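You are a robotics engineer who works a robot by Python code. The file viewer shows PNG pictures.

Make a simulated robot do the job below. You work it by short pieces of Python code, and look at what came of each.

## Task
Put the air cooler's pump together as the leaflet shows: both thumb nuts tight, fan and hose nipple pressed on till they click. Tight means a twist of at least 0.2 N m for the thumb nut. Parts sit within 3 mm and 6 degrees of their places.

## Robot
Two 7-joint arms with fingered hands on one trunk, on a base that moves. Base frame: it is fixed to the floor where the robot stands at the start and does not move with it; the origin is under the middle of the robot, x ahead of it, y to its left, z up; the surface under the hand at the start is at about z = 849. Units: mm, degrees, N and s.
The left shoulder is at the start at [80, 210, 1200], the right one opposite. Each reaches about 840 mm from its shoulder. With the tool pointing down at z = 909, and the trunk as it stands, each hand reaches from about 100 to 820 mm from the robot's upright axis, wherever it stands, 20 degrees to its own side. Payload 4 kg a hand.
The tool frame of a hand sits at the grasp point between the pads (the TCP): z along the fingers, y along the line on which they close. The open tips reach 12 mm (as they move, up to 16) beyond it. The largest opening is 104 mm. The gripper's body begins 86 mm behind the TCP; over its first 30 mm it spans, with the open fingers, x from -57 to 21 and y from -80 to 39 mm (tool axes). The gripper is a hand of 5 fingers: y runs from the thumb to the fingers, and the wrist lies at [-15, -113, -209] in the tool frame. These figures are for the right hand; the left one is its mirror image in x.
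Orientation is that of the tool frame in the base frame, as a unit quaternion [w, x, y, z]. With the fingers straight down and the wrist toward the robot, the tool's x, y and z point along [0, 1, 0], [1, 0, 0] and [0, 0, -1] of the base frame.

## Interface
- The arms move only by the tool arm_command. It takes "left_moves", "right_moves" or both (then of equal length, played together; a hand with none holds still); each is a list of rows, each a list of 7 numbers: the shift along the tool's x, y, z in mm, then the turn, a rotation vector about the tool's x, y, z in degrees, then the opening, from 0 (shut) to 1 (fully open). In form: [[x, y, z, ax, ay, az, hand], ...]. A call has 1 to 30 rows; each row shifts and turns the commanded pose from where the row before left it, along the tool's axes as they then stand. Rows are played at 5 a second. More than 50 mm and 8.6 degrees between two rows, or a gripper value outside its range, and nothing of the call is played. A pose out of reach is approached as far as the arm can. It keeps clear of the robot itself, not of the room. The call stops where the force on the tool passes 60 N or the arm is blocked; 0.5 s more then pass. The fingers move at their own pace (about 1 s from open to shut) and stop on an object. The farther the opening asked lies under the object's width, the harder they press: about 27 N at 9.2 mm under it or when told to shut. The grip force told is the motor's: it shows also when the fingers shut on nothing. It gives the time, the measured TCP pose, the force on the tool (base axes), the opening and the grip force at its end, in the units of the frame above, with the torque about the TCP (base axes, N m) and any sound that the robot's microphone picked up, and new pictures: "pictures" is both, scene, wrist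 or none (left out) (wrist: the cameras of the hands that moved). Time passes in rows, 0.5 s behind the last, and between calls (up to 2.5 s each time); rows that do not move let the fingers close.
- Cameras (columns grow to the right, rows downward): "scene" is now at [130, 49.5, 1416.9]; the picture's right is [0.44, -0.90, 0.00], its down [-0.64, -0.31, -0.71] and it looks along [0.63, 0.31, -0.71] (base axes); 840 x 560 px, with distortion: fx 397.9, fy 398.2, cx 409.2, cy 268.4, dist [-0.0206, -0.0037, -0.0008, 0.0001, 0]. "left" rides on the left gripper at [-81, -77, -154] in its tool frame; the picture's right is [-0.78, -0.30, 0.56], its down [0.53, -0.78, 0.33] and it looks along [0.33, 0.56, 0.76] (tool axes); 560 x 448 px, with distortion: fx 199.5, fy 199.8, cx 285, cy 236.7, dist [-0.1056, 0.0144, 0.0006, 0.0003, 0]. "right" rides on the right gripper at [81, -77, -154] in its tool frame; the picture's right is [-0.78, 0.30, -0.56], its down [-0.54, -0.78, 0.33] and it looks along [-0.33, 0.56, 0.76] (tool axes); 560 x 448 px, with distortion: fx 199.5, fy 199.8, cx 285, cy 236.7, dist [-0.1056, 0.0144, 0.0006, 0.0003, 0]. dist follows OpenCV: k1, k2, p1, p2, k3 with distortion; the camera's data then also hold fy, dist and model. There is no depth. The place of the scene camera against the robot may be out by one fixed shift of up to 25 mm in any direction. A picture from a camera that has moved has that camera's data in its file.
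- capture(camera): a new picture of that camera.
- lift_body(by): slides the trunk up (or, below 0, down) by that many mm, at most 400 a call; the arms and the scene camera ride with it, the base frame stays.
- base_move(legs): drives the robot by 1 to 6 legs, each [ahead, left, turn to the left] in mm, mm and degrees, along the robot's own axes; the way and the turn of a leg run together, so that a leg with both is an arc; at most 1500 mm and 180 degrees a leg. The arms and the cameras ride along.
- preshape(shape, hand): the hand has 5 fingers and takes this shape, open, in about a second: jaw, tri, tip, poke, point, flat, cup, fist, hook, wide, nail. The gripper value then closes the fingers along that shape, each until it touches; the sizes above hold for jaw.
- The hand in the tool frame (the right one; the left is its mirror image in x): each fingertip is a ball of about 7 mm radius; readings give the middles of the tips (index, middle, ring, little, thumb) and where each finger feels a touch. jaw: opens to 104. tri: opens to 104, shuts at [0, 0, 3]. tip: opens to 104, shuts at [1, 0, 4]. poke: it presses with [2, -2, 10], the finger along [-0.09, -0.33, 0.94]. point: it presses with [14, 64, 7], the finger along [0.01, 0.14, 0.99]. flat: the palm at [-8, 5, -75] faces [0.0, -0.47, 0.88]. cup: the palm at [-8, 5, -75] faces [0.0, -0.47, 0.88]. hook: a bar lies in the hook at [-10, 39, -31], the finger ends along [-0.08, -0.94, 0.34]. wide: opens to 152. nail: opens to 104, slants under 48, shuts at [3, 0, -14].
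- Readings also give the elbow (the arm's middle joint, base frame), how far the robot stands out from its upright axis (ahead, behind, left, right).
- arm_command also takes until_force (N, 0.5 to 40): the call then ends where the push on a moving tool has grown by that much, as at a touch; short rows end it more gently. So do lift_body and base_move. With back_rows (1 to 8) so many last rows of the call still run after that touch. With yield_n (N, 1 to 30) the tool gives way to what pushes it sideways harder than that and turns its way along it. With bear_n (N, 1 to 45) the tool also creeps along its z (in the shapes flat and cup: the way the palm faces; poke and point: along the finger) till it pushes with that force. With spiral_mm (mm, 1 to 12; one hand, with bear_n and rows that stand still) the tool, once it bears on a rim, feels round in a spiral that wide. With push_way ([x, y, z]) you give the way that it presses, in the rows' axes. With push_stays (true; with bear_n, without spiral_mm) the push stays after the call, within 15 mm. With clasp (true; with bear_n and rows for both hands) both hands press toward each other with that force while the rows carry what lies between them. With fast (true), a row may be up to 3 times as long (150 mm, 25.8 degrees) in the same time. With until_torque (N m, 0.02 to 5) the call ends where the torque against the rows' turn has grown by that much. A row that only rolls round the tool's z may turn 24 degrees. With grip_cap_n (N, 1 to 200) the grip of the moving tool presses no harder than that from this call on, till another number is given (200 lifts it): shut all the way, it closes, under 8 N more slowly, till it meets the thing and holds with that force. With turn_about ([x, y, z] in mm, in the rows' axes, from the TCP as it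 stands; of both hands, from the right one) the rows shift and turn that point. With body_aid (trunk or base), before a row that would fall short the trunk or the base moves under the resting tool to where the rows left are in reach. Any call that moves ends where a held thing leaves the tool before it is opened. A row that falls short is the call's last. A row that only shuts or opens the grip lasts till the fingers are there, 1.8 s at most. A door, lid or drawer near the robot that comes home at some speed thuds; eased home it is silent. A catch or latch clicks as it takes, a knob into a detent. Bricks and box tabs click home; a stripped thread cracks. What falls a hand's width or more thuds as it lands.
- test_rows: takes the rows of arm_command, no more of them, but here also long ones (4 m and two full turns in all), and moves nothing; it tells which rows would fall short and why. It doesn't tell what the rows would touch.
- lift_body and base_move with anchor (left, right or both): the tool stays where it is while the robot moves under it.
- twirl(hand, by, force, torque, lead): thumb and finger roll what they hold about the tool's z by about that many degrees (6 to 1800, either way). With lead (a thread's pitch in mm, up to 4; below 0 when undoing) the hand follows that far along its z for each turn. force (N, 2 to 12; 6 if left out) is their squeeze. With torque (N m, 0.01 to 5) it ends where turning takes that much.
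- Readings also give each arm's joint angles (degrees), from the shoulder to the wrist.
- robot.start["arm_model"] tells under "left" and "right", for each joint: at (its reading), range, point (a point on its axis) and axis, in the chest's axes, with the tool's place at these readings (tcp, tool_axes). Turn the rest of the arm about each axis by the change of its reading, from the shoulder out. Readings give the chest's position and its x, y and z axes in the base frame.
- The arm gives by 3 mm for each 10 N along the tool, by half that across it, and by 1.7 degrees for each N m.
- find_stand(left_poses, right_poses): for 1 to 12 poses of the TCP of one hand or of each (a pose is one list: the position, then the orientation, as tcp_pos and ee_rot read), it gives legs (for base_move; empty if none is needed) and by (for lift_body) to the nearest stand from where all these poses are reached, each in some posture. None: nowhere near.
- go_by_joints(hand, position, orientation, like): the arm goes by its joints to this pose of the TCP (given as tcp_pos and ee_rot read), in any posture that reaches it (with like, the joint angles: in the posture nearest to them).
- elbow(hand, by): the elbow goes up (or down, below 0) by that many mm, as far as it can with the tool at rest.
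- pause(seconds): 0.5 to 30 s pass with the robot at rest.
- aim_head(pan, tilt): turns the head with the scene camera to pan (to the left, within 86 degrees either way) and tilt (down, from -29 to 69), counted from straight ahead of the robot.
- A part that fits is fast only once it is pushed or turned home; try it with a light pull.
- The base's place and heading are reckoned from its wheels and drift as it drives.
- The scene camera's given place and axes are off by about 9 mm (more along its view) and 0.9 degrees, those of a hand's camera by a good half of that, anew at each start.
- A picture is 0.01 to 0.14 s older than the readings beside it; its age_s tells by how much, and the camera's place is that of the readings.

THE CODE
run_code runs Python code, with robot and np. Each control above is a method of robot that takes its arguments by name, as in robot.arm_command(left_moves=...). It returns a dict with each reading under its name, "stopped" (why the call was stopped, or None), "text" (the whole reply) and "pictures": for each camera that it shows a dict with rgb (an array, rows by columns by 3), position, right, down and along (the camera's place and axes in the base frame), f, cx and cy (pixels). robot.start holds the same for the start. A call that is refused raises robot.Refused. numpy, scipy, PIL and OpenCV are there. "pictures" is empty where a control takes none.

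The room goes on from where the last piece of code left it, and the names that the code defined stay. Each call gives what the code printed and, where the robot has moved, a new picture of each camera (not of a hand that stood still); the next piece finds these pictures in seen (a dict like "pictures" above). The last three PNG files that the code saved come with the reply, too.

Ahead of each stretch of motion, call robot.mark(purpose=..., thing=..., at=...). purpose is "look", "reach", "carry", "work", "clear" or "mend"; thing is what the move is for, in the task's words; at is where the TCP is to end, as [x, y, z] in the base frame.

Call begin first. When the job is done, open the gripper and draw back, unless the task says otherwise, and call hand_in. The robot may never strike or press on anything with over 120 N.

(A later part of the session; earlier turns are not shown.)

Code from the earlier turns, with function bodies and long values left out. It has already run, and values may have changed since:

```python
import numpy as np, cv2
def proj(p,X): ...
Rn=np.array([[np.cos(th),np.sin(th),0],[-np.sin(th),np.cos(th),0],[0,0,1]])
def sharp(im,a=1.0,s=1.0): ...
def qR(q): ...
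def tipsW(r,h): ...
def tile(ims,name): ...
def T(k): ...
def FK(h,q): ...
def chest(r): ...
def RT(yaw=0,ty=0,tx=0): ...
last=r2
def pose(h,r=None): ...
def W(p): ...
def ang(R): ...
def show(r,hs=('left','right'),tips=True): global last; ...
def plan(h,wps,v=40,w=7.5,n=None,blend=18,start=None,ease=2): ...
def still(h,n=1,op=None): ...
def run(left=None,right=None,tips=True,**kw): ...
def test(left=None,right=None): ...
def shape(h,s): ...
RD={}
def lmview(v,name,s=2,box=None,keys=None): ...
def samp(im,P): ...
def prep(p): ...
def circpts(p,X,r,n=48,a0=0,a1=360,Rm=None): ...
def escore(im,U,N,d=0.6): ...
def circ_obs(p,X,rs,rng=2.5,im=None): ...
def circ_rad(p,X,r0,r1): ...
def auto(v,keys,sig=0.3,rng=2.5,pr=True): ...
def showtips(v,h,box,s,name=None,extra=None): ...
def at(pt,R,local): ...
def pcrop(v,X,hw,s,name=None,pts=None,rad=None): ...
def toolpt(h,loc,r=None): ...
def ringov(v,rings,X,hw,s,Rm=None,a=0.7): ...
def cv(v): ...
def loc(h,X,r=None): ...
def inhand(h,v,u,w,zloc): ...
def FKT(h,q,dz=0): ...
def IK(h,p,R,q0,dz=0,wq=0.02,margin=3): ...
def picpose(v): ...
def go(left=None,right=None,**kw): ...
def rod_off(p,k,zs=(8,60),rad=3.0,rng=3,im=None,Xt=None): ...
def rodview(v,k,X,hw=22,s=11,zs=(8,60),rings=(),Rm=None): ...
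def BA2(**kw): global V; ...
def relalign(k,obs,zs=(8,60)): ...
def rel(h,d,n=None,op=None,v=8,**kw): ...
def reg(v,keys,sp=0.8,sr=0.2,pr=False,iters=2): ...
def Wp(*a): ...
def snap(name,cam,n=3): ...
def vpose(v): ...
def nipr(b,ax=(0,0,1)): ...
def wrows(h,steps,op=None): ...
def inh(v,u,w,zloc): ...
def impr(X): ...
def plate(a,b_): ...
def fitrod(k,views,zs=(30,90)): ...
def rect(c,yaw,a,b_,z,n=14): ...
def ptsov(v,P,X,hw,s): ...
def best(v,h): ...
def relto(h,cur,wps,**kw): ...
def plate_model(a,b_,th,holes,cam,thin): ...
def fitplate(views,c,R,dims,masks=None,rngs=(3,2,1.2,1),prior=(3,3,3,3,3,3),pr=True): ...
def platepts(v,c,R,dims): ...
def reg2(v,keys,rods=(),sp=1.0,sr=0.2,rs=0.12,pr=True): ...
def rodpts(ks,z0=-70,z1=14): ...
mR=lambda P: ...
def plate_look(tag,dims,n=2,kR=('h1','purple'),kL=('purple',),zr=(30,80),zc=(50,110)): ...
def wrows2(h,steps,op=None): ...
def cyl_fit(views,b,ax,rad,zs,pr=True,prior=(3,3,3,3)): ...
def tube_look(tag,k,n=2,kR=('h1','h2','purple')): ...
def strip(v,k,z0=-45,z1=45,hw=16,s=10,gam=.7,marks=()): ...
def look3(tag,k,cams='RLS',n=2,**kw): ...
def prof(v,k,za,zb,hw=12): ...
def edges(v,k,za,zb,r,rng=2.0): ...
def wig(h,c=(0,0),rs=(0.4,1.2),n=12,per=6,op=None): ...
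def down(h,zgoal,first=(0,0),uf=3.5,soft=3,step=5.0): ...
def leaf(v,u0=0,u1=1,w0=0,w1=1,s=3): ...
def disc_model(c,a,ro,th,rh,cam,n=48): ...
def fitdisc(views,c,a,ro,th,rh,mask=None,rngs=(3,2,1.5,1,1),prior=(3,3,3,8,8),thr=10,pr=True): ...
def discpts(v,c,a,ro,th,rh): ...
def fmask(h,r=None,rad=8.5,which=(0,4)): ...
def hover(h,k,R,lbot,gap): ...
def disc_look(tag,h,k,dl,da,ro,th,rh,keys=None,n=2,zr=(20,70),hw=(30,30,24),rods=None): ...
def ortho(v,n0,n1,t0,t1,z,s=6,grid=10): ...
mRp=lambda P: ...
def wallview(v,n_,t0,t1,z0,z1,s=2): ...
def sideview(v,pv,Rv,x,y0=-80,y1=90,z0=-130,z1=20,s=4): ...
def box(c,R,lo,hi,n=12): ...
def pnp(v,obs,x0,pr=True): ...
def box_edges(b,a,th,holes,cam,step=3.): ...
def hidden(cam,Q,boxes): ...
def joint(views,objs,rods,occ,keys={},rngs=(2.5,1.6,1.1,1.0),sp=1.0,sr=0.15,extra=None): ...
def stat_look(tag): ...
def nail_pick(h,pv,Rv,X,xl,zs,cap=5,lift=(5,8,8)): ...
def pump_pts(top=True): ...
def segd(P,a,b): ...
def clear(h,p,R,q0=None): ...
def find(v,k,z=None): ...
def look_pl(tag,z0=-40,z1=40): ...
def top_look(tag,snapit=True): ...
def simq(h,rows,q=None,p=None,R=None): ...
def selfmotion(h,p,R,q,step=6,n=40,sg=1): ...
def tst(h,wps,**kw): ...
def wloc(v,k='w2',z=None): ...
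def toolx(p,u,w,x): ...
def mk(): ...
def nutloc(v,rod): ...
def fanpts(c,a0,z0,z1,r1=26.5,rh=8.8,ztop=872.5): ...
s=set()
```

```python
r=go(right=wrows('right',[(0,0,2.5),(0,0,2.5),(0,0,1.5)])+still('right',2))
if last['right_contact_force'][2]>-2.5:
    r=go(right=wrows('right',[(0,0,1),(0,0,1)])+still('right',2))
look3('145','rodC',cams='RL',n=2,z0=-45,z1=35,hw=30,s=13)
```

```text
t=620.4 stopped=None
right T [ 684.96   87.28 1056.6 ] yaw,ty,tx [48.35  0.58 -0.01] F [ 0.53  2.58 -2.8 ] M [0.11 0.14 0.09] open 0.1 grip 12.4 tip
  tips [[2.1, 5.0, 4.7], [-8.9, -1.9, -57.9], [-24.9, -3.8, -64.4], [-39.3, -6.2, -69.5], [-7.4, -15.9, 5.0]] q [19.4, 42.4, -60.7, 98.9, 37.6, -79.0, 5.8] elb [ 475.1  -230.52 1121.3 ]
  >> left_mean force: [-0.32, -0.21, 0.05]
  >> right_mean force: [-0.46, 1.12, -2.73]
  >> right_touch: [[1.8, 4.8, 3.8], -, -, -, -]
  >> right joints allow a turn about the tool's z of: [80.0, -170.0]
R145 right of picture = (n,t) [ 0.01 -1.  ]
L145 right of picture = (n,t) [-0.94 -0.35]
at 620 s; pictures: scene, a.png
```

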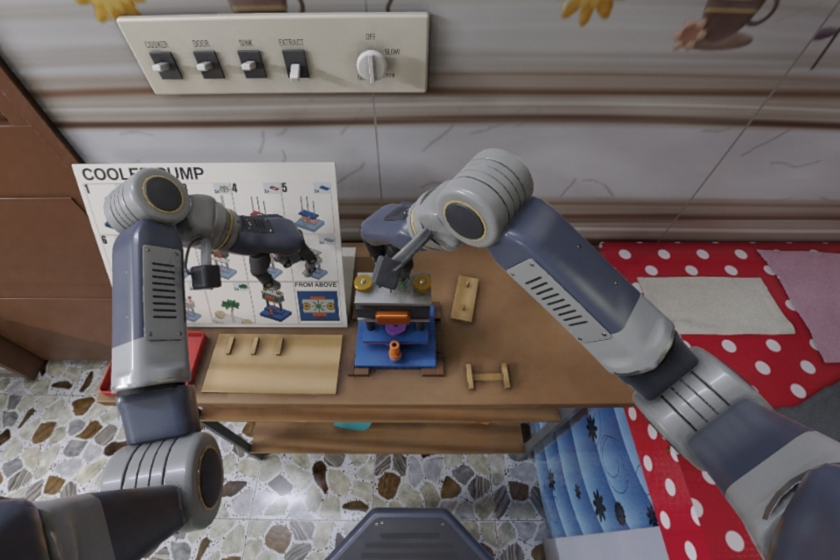

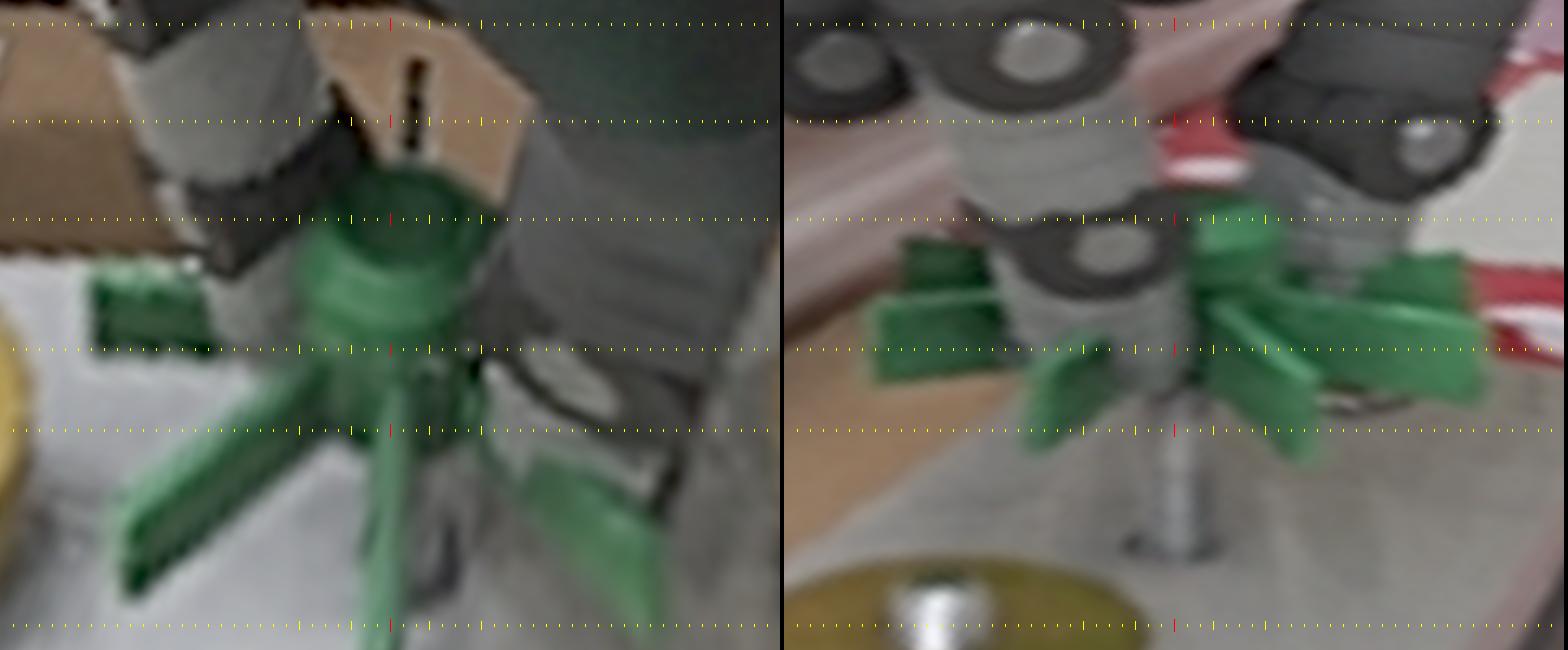

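```python
robot.mark(purpose='clear',thing='fan',at=W(pose('right')[0]+[0,0,45]))
rows=[[0,0,0.8,0,0,0,12/104]]+[[0,0,0,0,0,0,o/104] for o in (22,32,42,52,58)]
r=run(right=rows)
look3('146','rodC',cams='RL',n=2,z0=-45,z1=35,hw=45,s=9)
```

```text
t=622.9 stopped=None
right T [ 684.82   86.91 1057.7 ] yaw,ty,tx [48.23  0.27 -0.18] F [-0.07 -0.19 -0.5 ] M [ 0.03 -0.01 -0.02] open 59.3 grip 0.2 tip
  tips [[-0.5, 35.0, 3.6], [-9.3, -4.2, -47.1], [-24.8, -7.2, -55.8], [-36.0, -8.1, -61.8], [-0.2, -36.7, 3.5]] q [19.3, 42.5, -60.7, 98.9, 37.2, -79.0, 6.0] elb [ 475.1  -230.52 1121.3 ]
  >> left_mean force: [-0.1, 0.02, 0.14]
  >> right_mean force: [1.13, -0.33, -0.41]
  >> right joints allow a turn about the tool's z of: [80.0, -170.0]
R146 right of picture = (n,t) [ 0.01 -1.  ]
L146 right of picture = (n,t) [-0.94 -0.35]
at 623 s; pictures: scene, right, a.png
```

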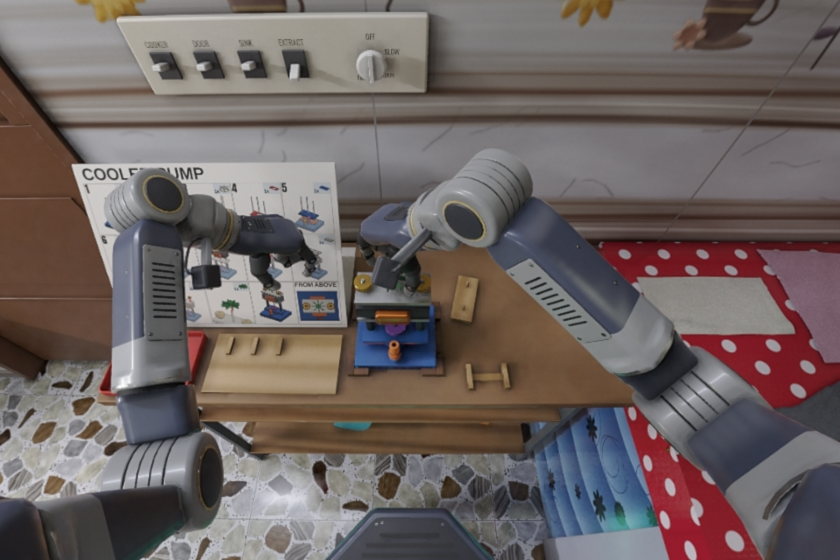

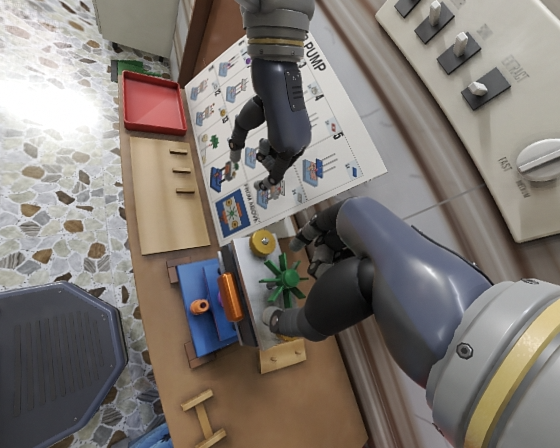

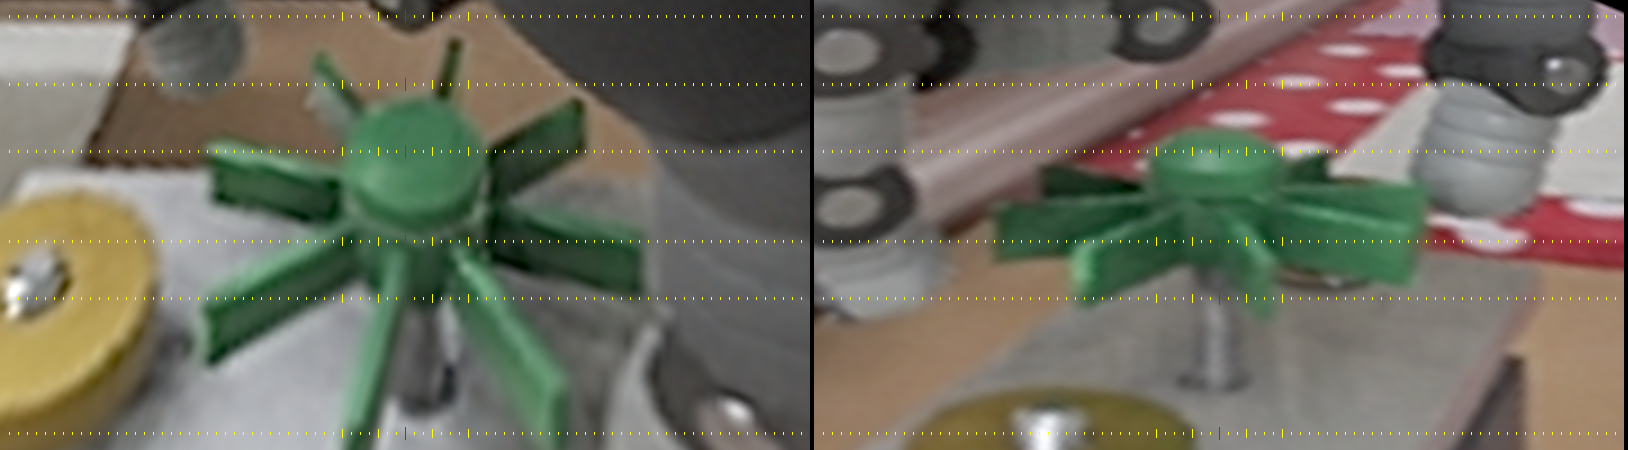

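```python
p,R=pose('right'); eR=np.array([640,-120,1080.]); pl,Rl=pose('left'); eL=np.array([640,300,1050.])
rowsR=plan('right',[(p+[0,0,22],None,62),(p+[-2,-4,42],RT(49),72),((660,-30,1100),RT(55),90),(eR,RT(60),100)],v=30)
rowsL=plan('left',[(eL,RT(-55),100)],n=len(rowsR))
robot.mark(purpose='clear',thing='fan',at=W(eR))
go(rowsL,rowsR)
snap('S150','scene',4);snap('L150','left',4);snap('R150','right',4)
Xc=Rn.T@np.array([684,86,960.])
tile([ringov('S150',[],Xc,80,5),ringov('L150',[],Xc,85,5),ringov('R150',[],Xc,85,5)],'a.png')
```

```text
t=625.6 stopped=None
left T [ 638.7   299.52 1049.4 ] yaw,ty,tx [-55.32  -0.    -0.26] F [ 0.91 -0.13  0.5 ] M [-0.03  0.    0.03] open 94.5 grip 0.1 tip
  tips [[-0.6, 55.6, 4.0], [9.0, -3.8, -46.6], [25.1, -6.8, -56.5], [36.0, -8.7, -61.6], [0.6, -56.4, 2.6]] q [23.6, 21.2, 1.0, 106.0, 40.0, -113.5, -59.2] elb [ 377.79  305.35 1062.  ]
right T [ 641.02 -120.14 1079.5 ] yaw,ty,tx [60.03  0.01 -0.11] F [ 0.08  0.5  -1.  ] M [ 0.01 -0.01 -0.01] open 91.8 grip 0.1 tip
  tips [[-0.2, 55.8, 3.3], [-9.3, -4.2, -47.1], [-24.8, -7.2, -55.8], [-36.0, -8.1, -61.8], [-0.1, -56.8, 1.9]] q [58.1, 36.0, -55.7, 110.0, 61.9, -96.8, -34.6] elb [ 371.88 -301.54 1096.9 ]
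  >> left joints allow a turn about the tool's z of: [160.0, -120.0]
  >> right joints allow a turn about the tool's z of: [90.0, -170.0]
crop 313 228 5
crop 232 72 5
crop 169 90 5
at 628 s; pictures: scene, right, left
```

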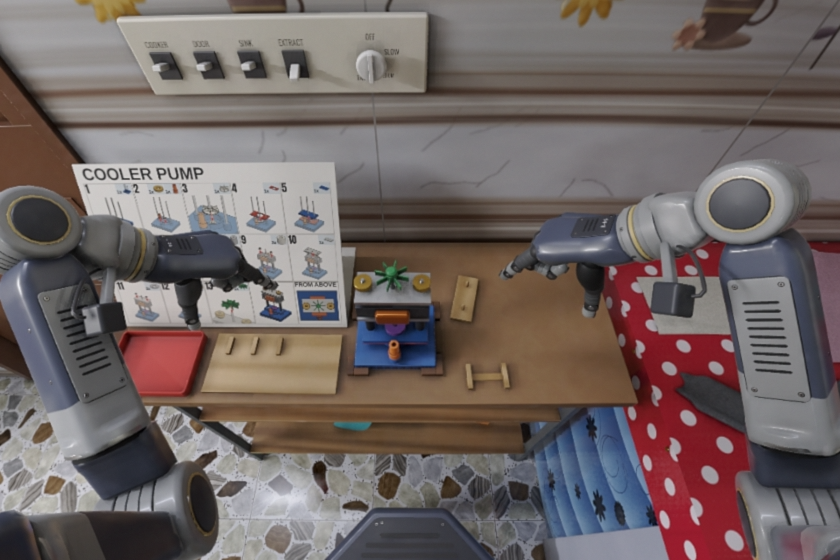

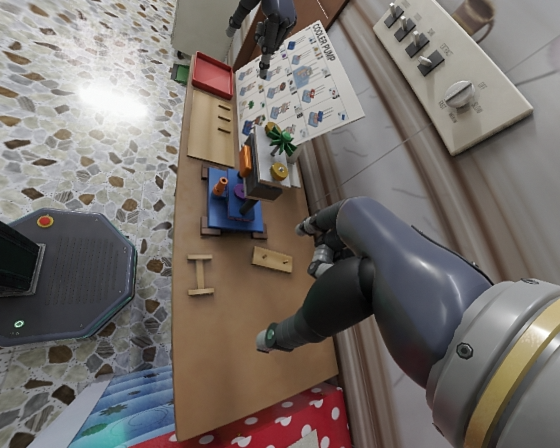

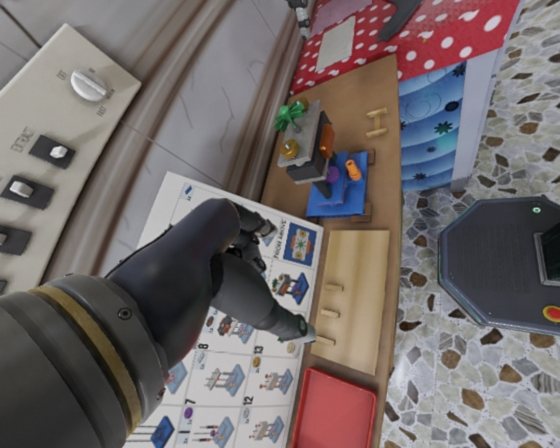

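```python
def upright(v,X,hw=85,z0=-120,z1=125,s=3.6):
    p=cv(v); cam=np.array(p['position']); d=X-cam; d/=np.linalg.norm(d); e=np.cross(d,[0,0,1.]); e/=np.linalg.norm(e); u=np.cross(e,d)
    xs=np.arange(-hw,hw,1/s); zs=np.arange(z1,z0,-1/s)
    P=X+xs[None,:,None]*e+zs[:,None,None]*u; U=proj(p,P.reshape(-1,3)).reshape(len(zs),len(xs),2).astype(np.float32)
    im=cv2.remap(sharp(p['rgb'],.6),U[...,0],U[...,1],cv2.INTER_CUBIC); return np.clip(255*(im/255.)**.8,0,255).astype(np.uint8)
tile([upright('S150',Xc,s=3.2),upright('L150',Xc,s=3.2),upright('R150',Xc,s=3.2)],'f1.png')
tile([upright('L111',Xc,s=3.2),upright('L121',Xc,s=3.2),leaf('L6',0.6,0.8,0.68,1.0,s=8)],'f2.png')
```

```text
at 628 s; pictures: f1.png, f2.png
```

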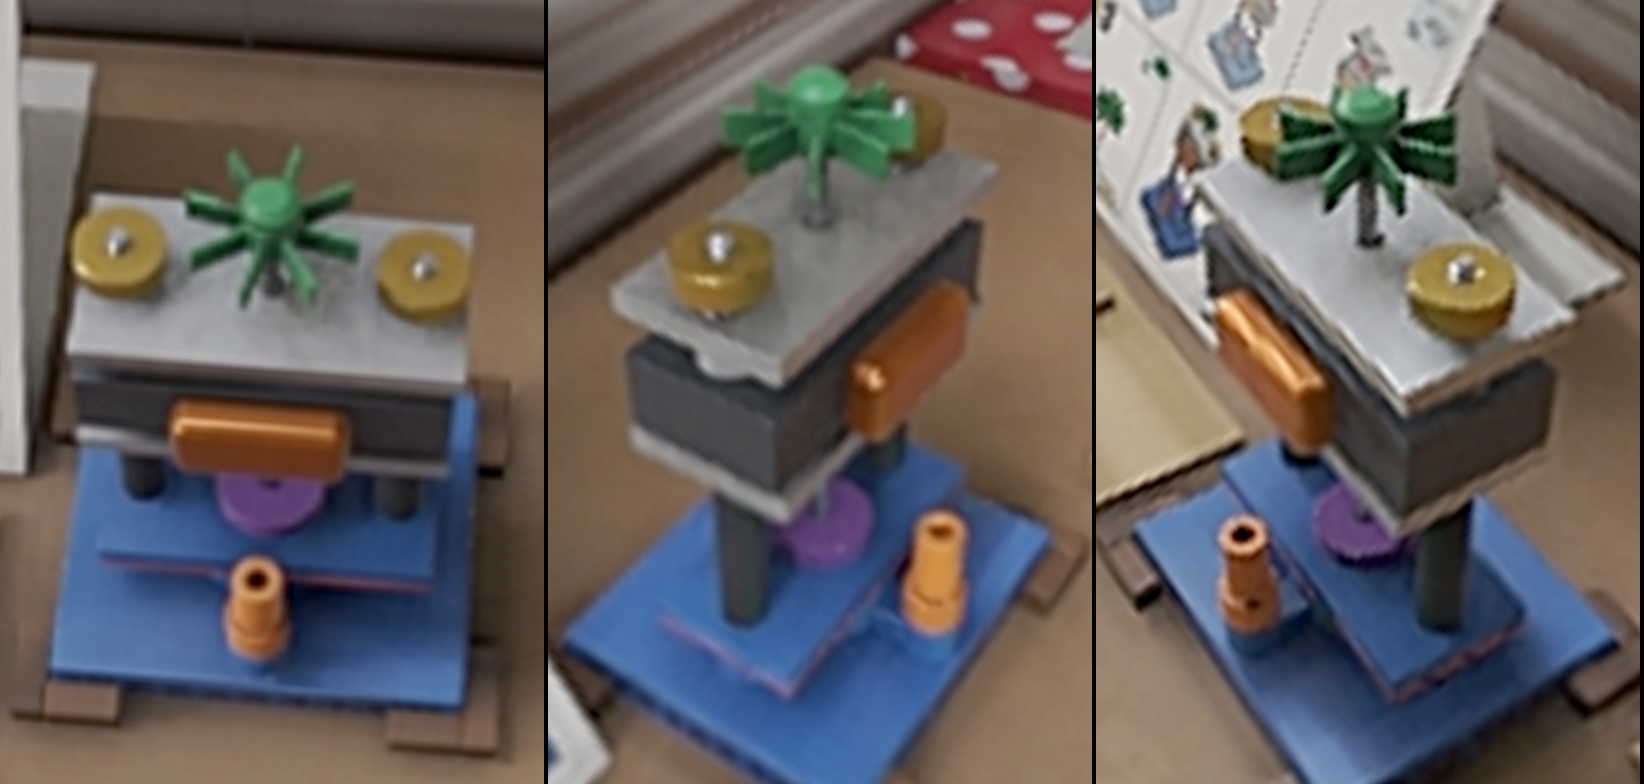

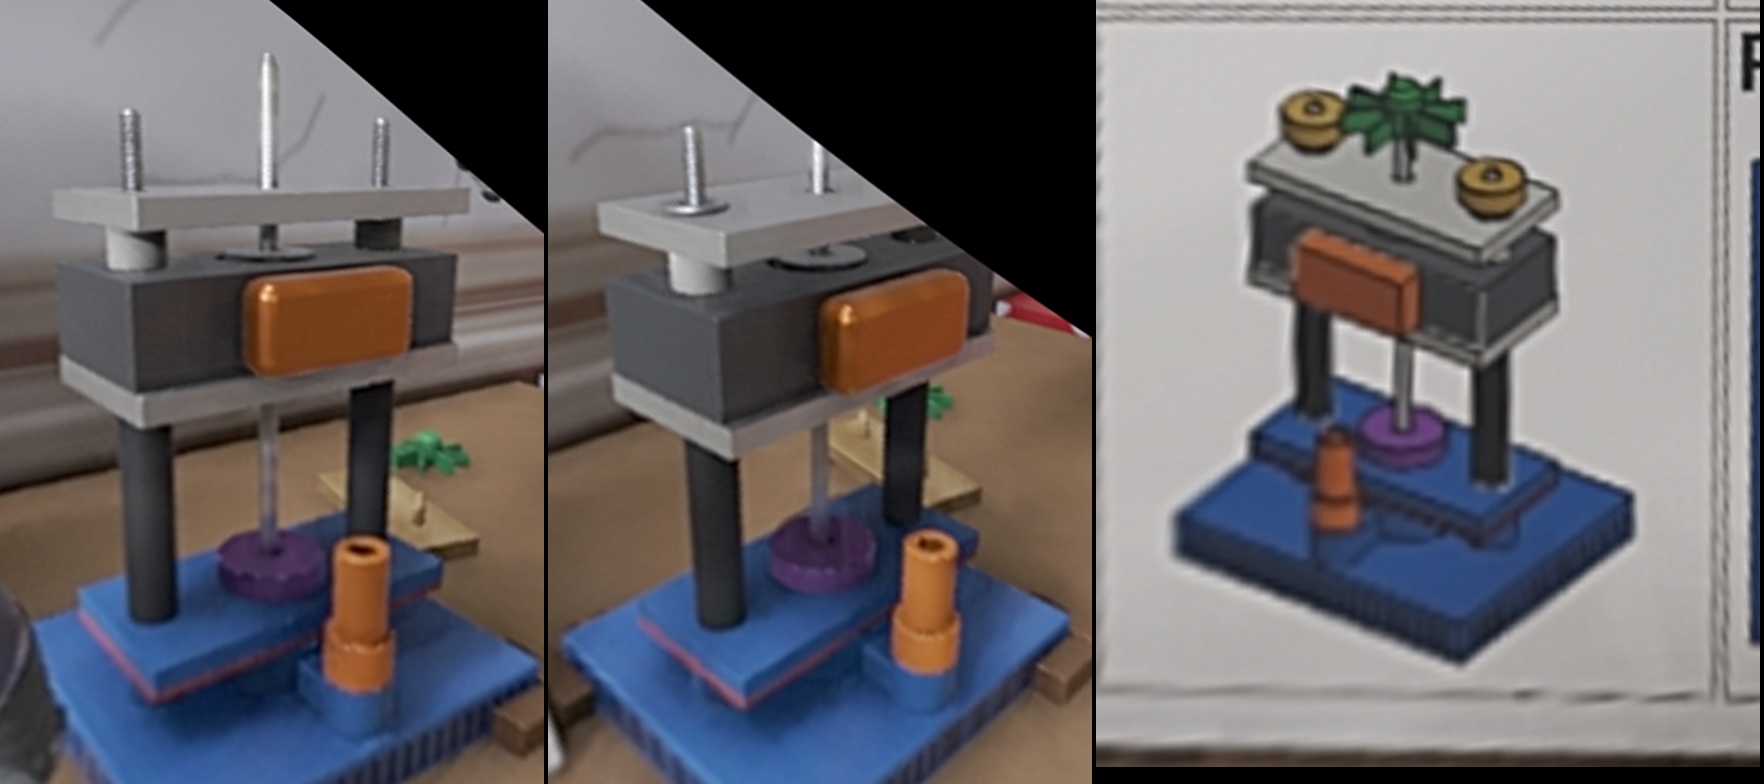

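Request:
hand_in()

```text
Handed in.
```

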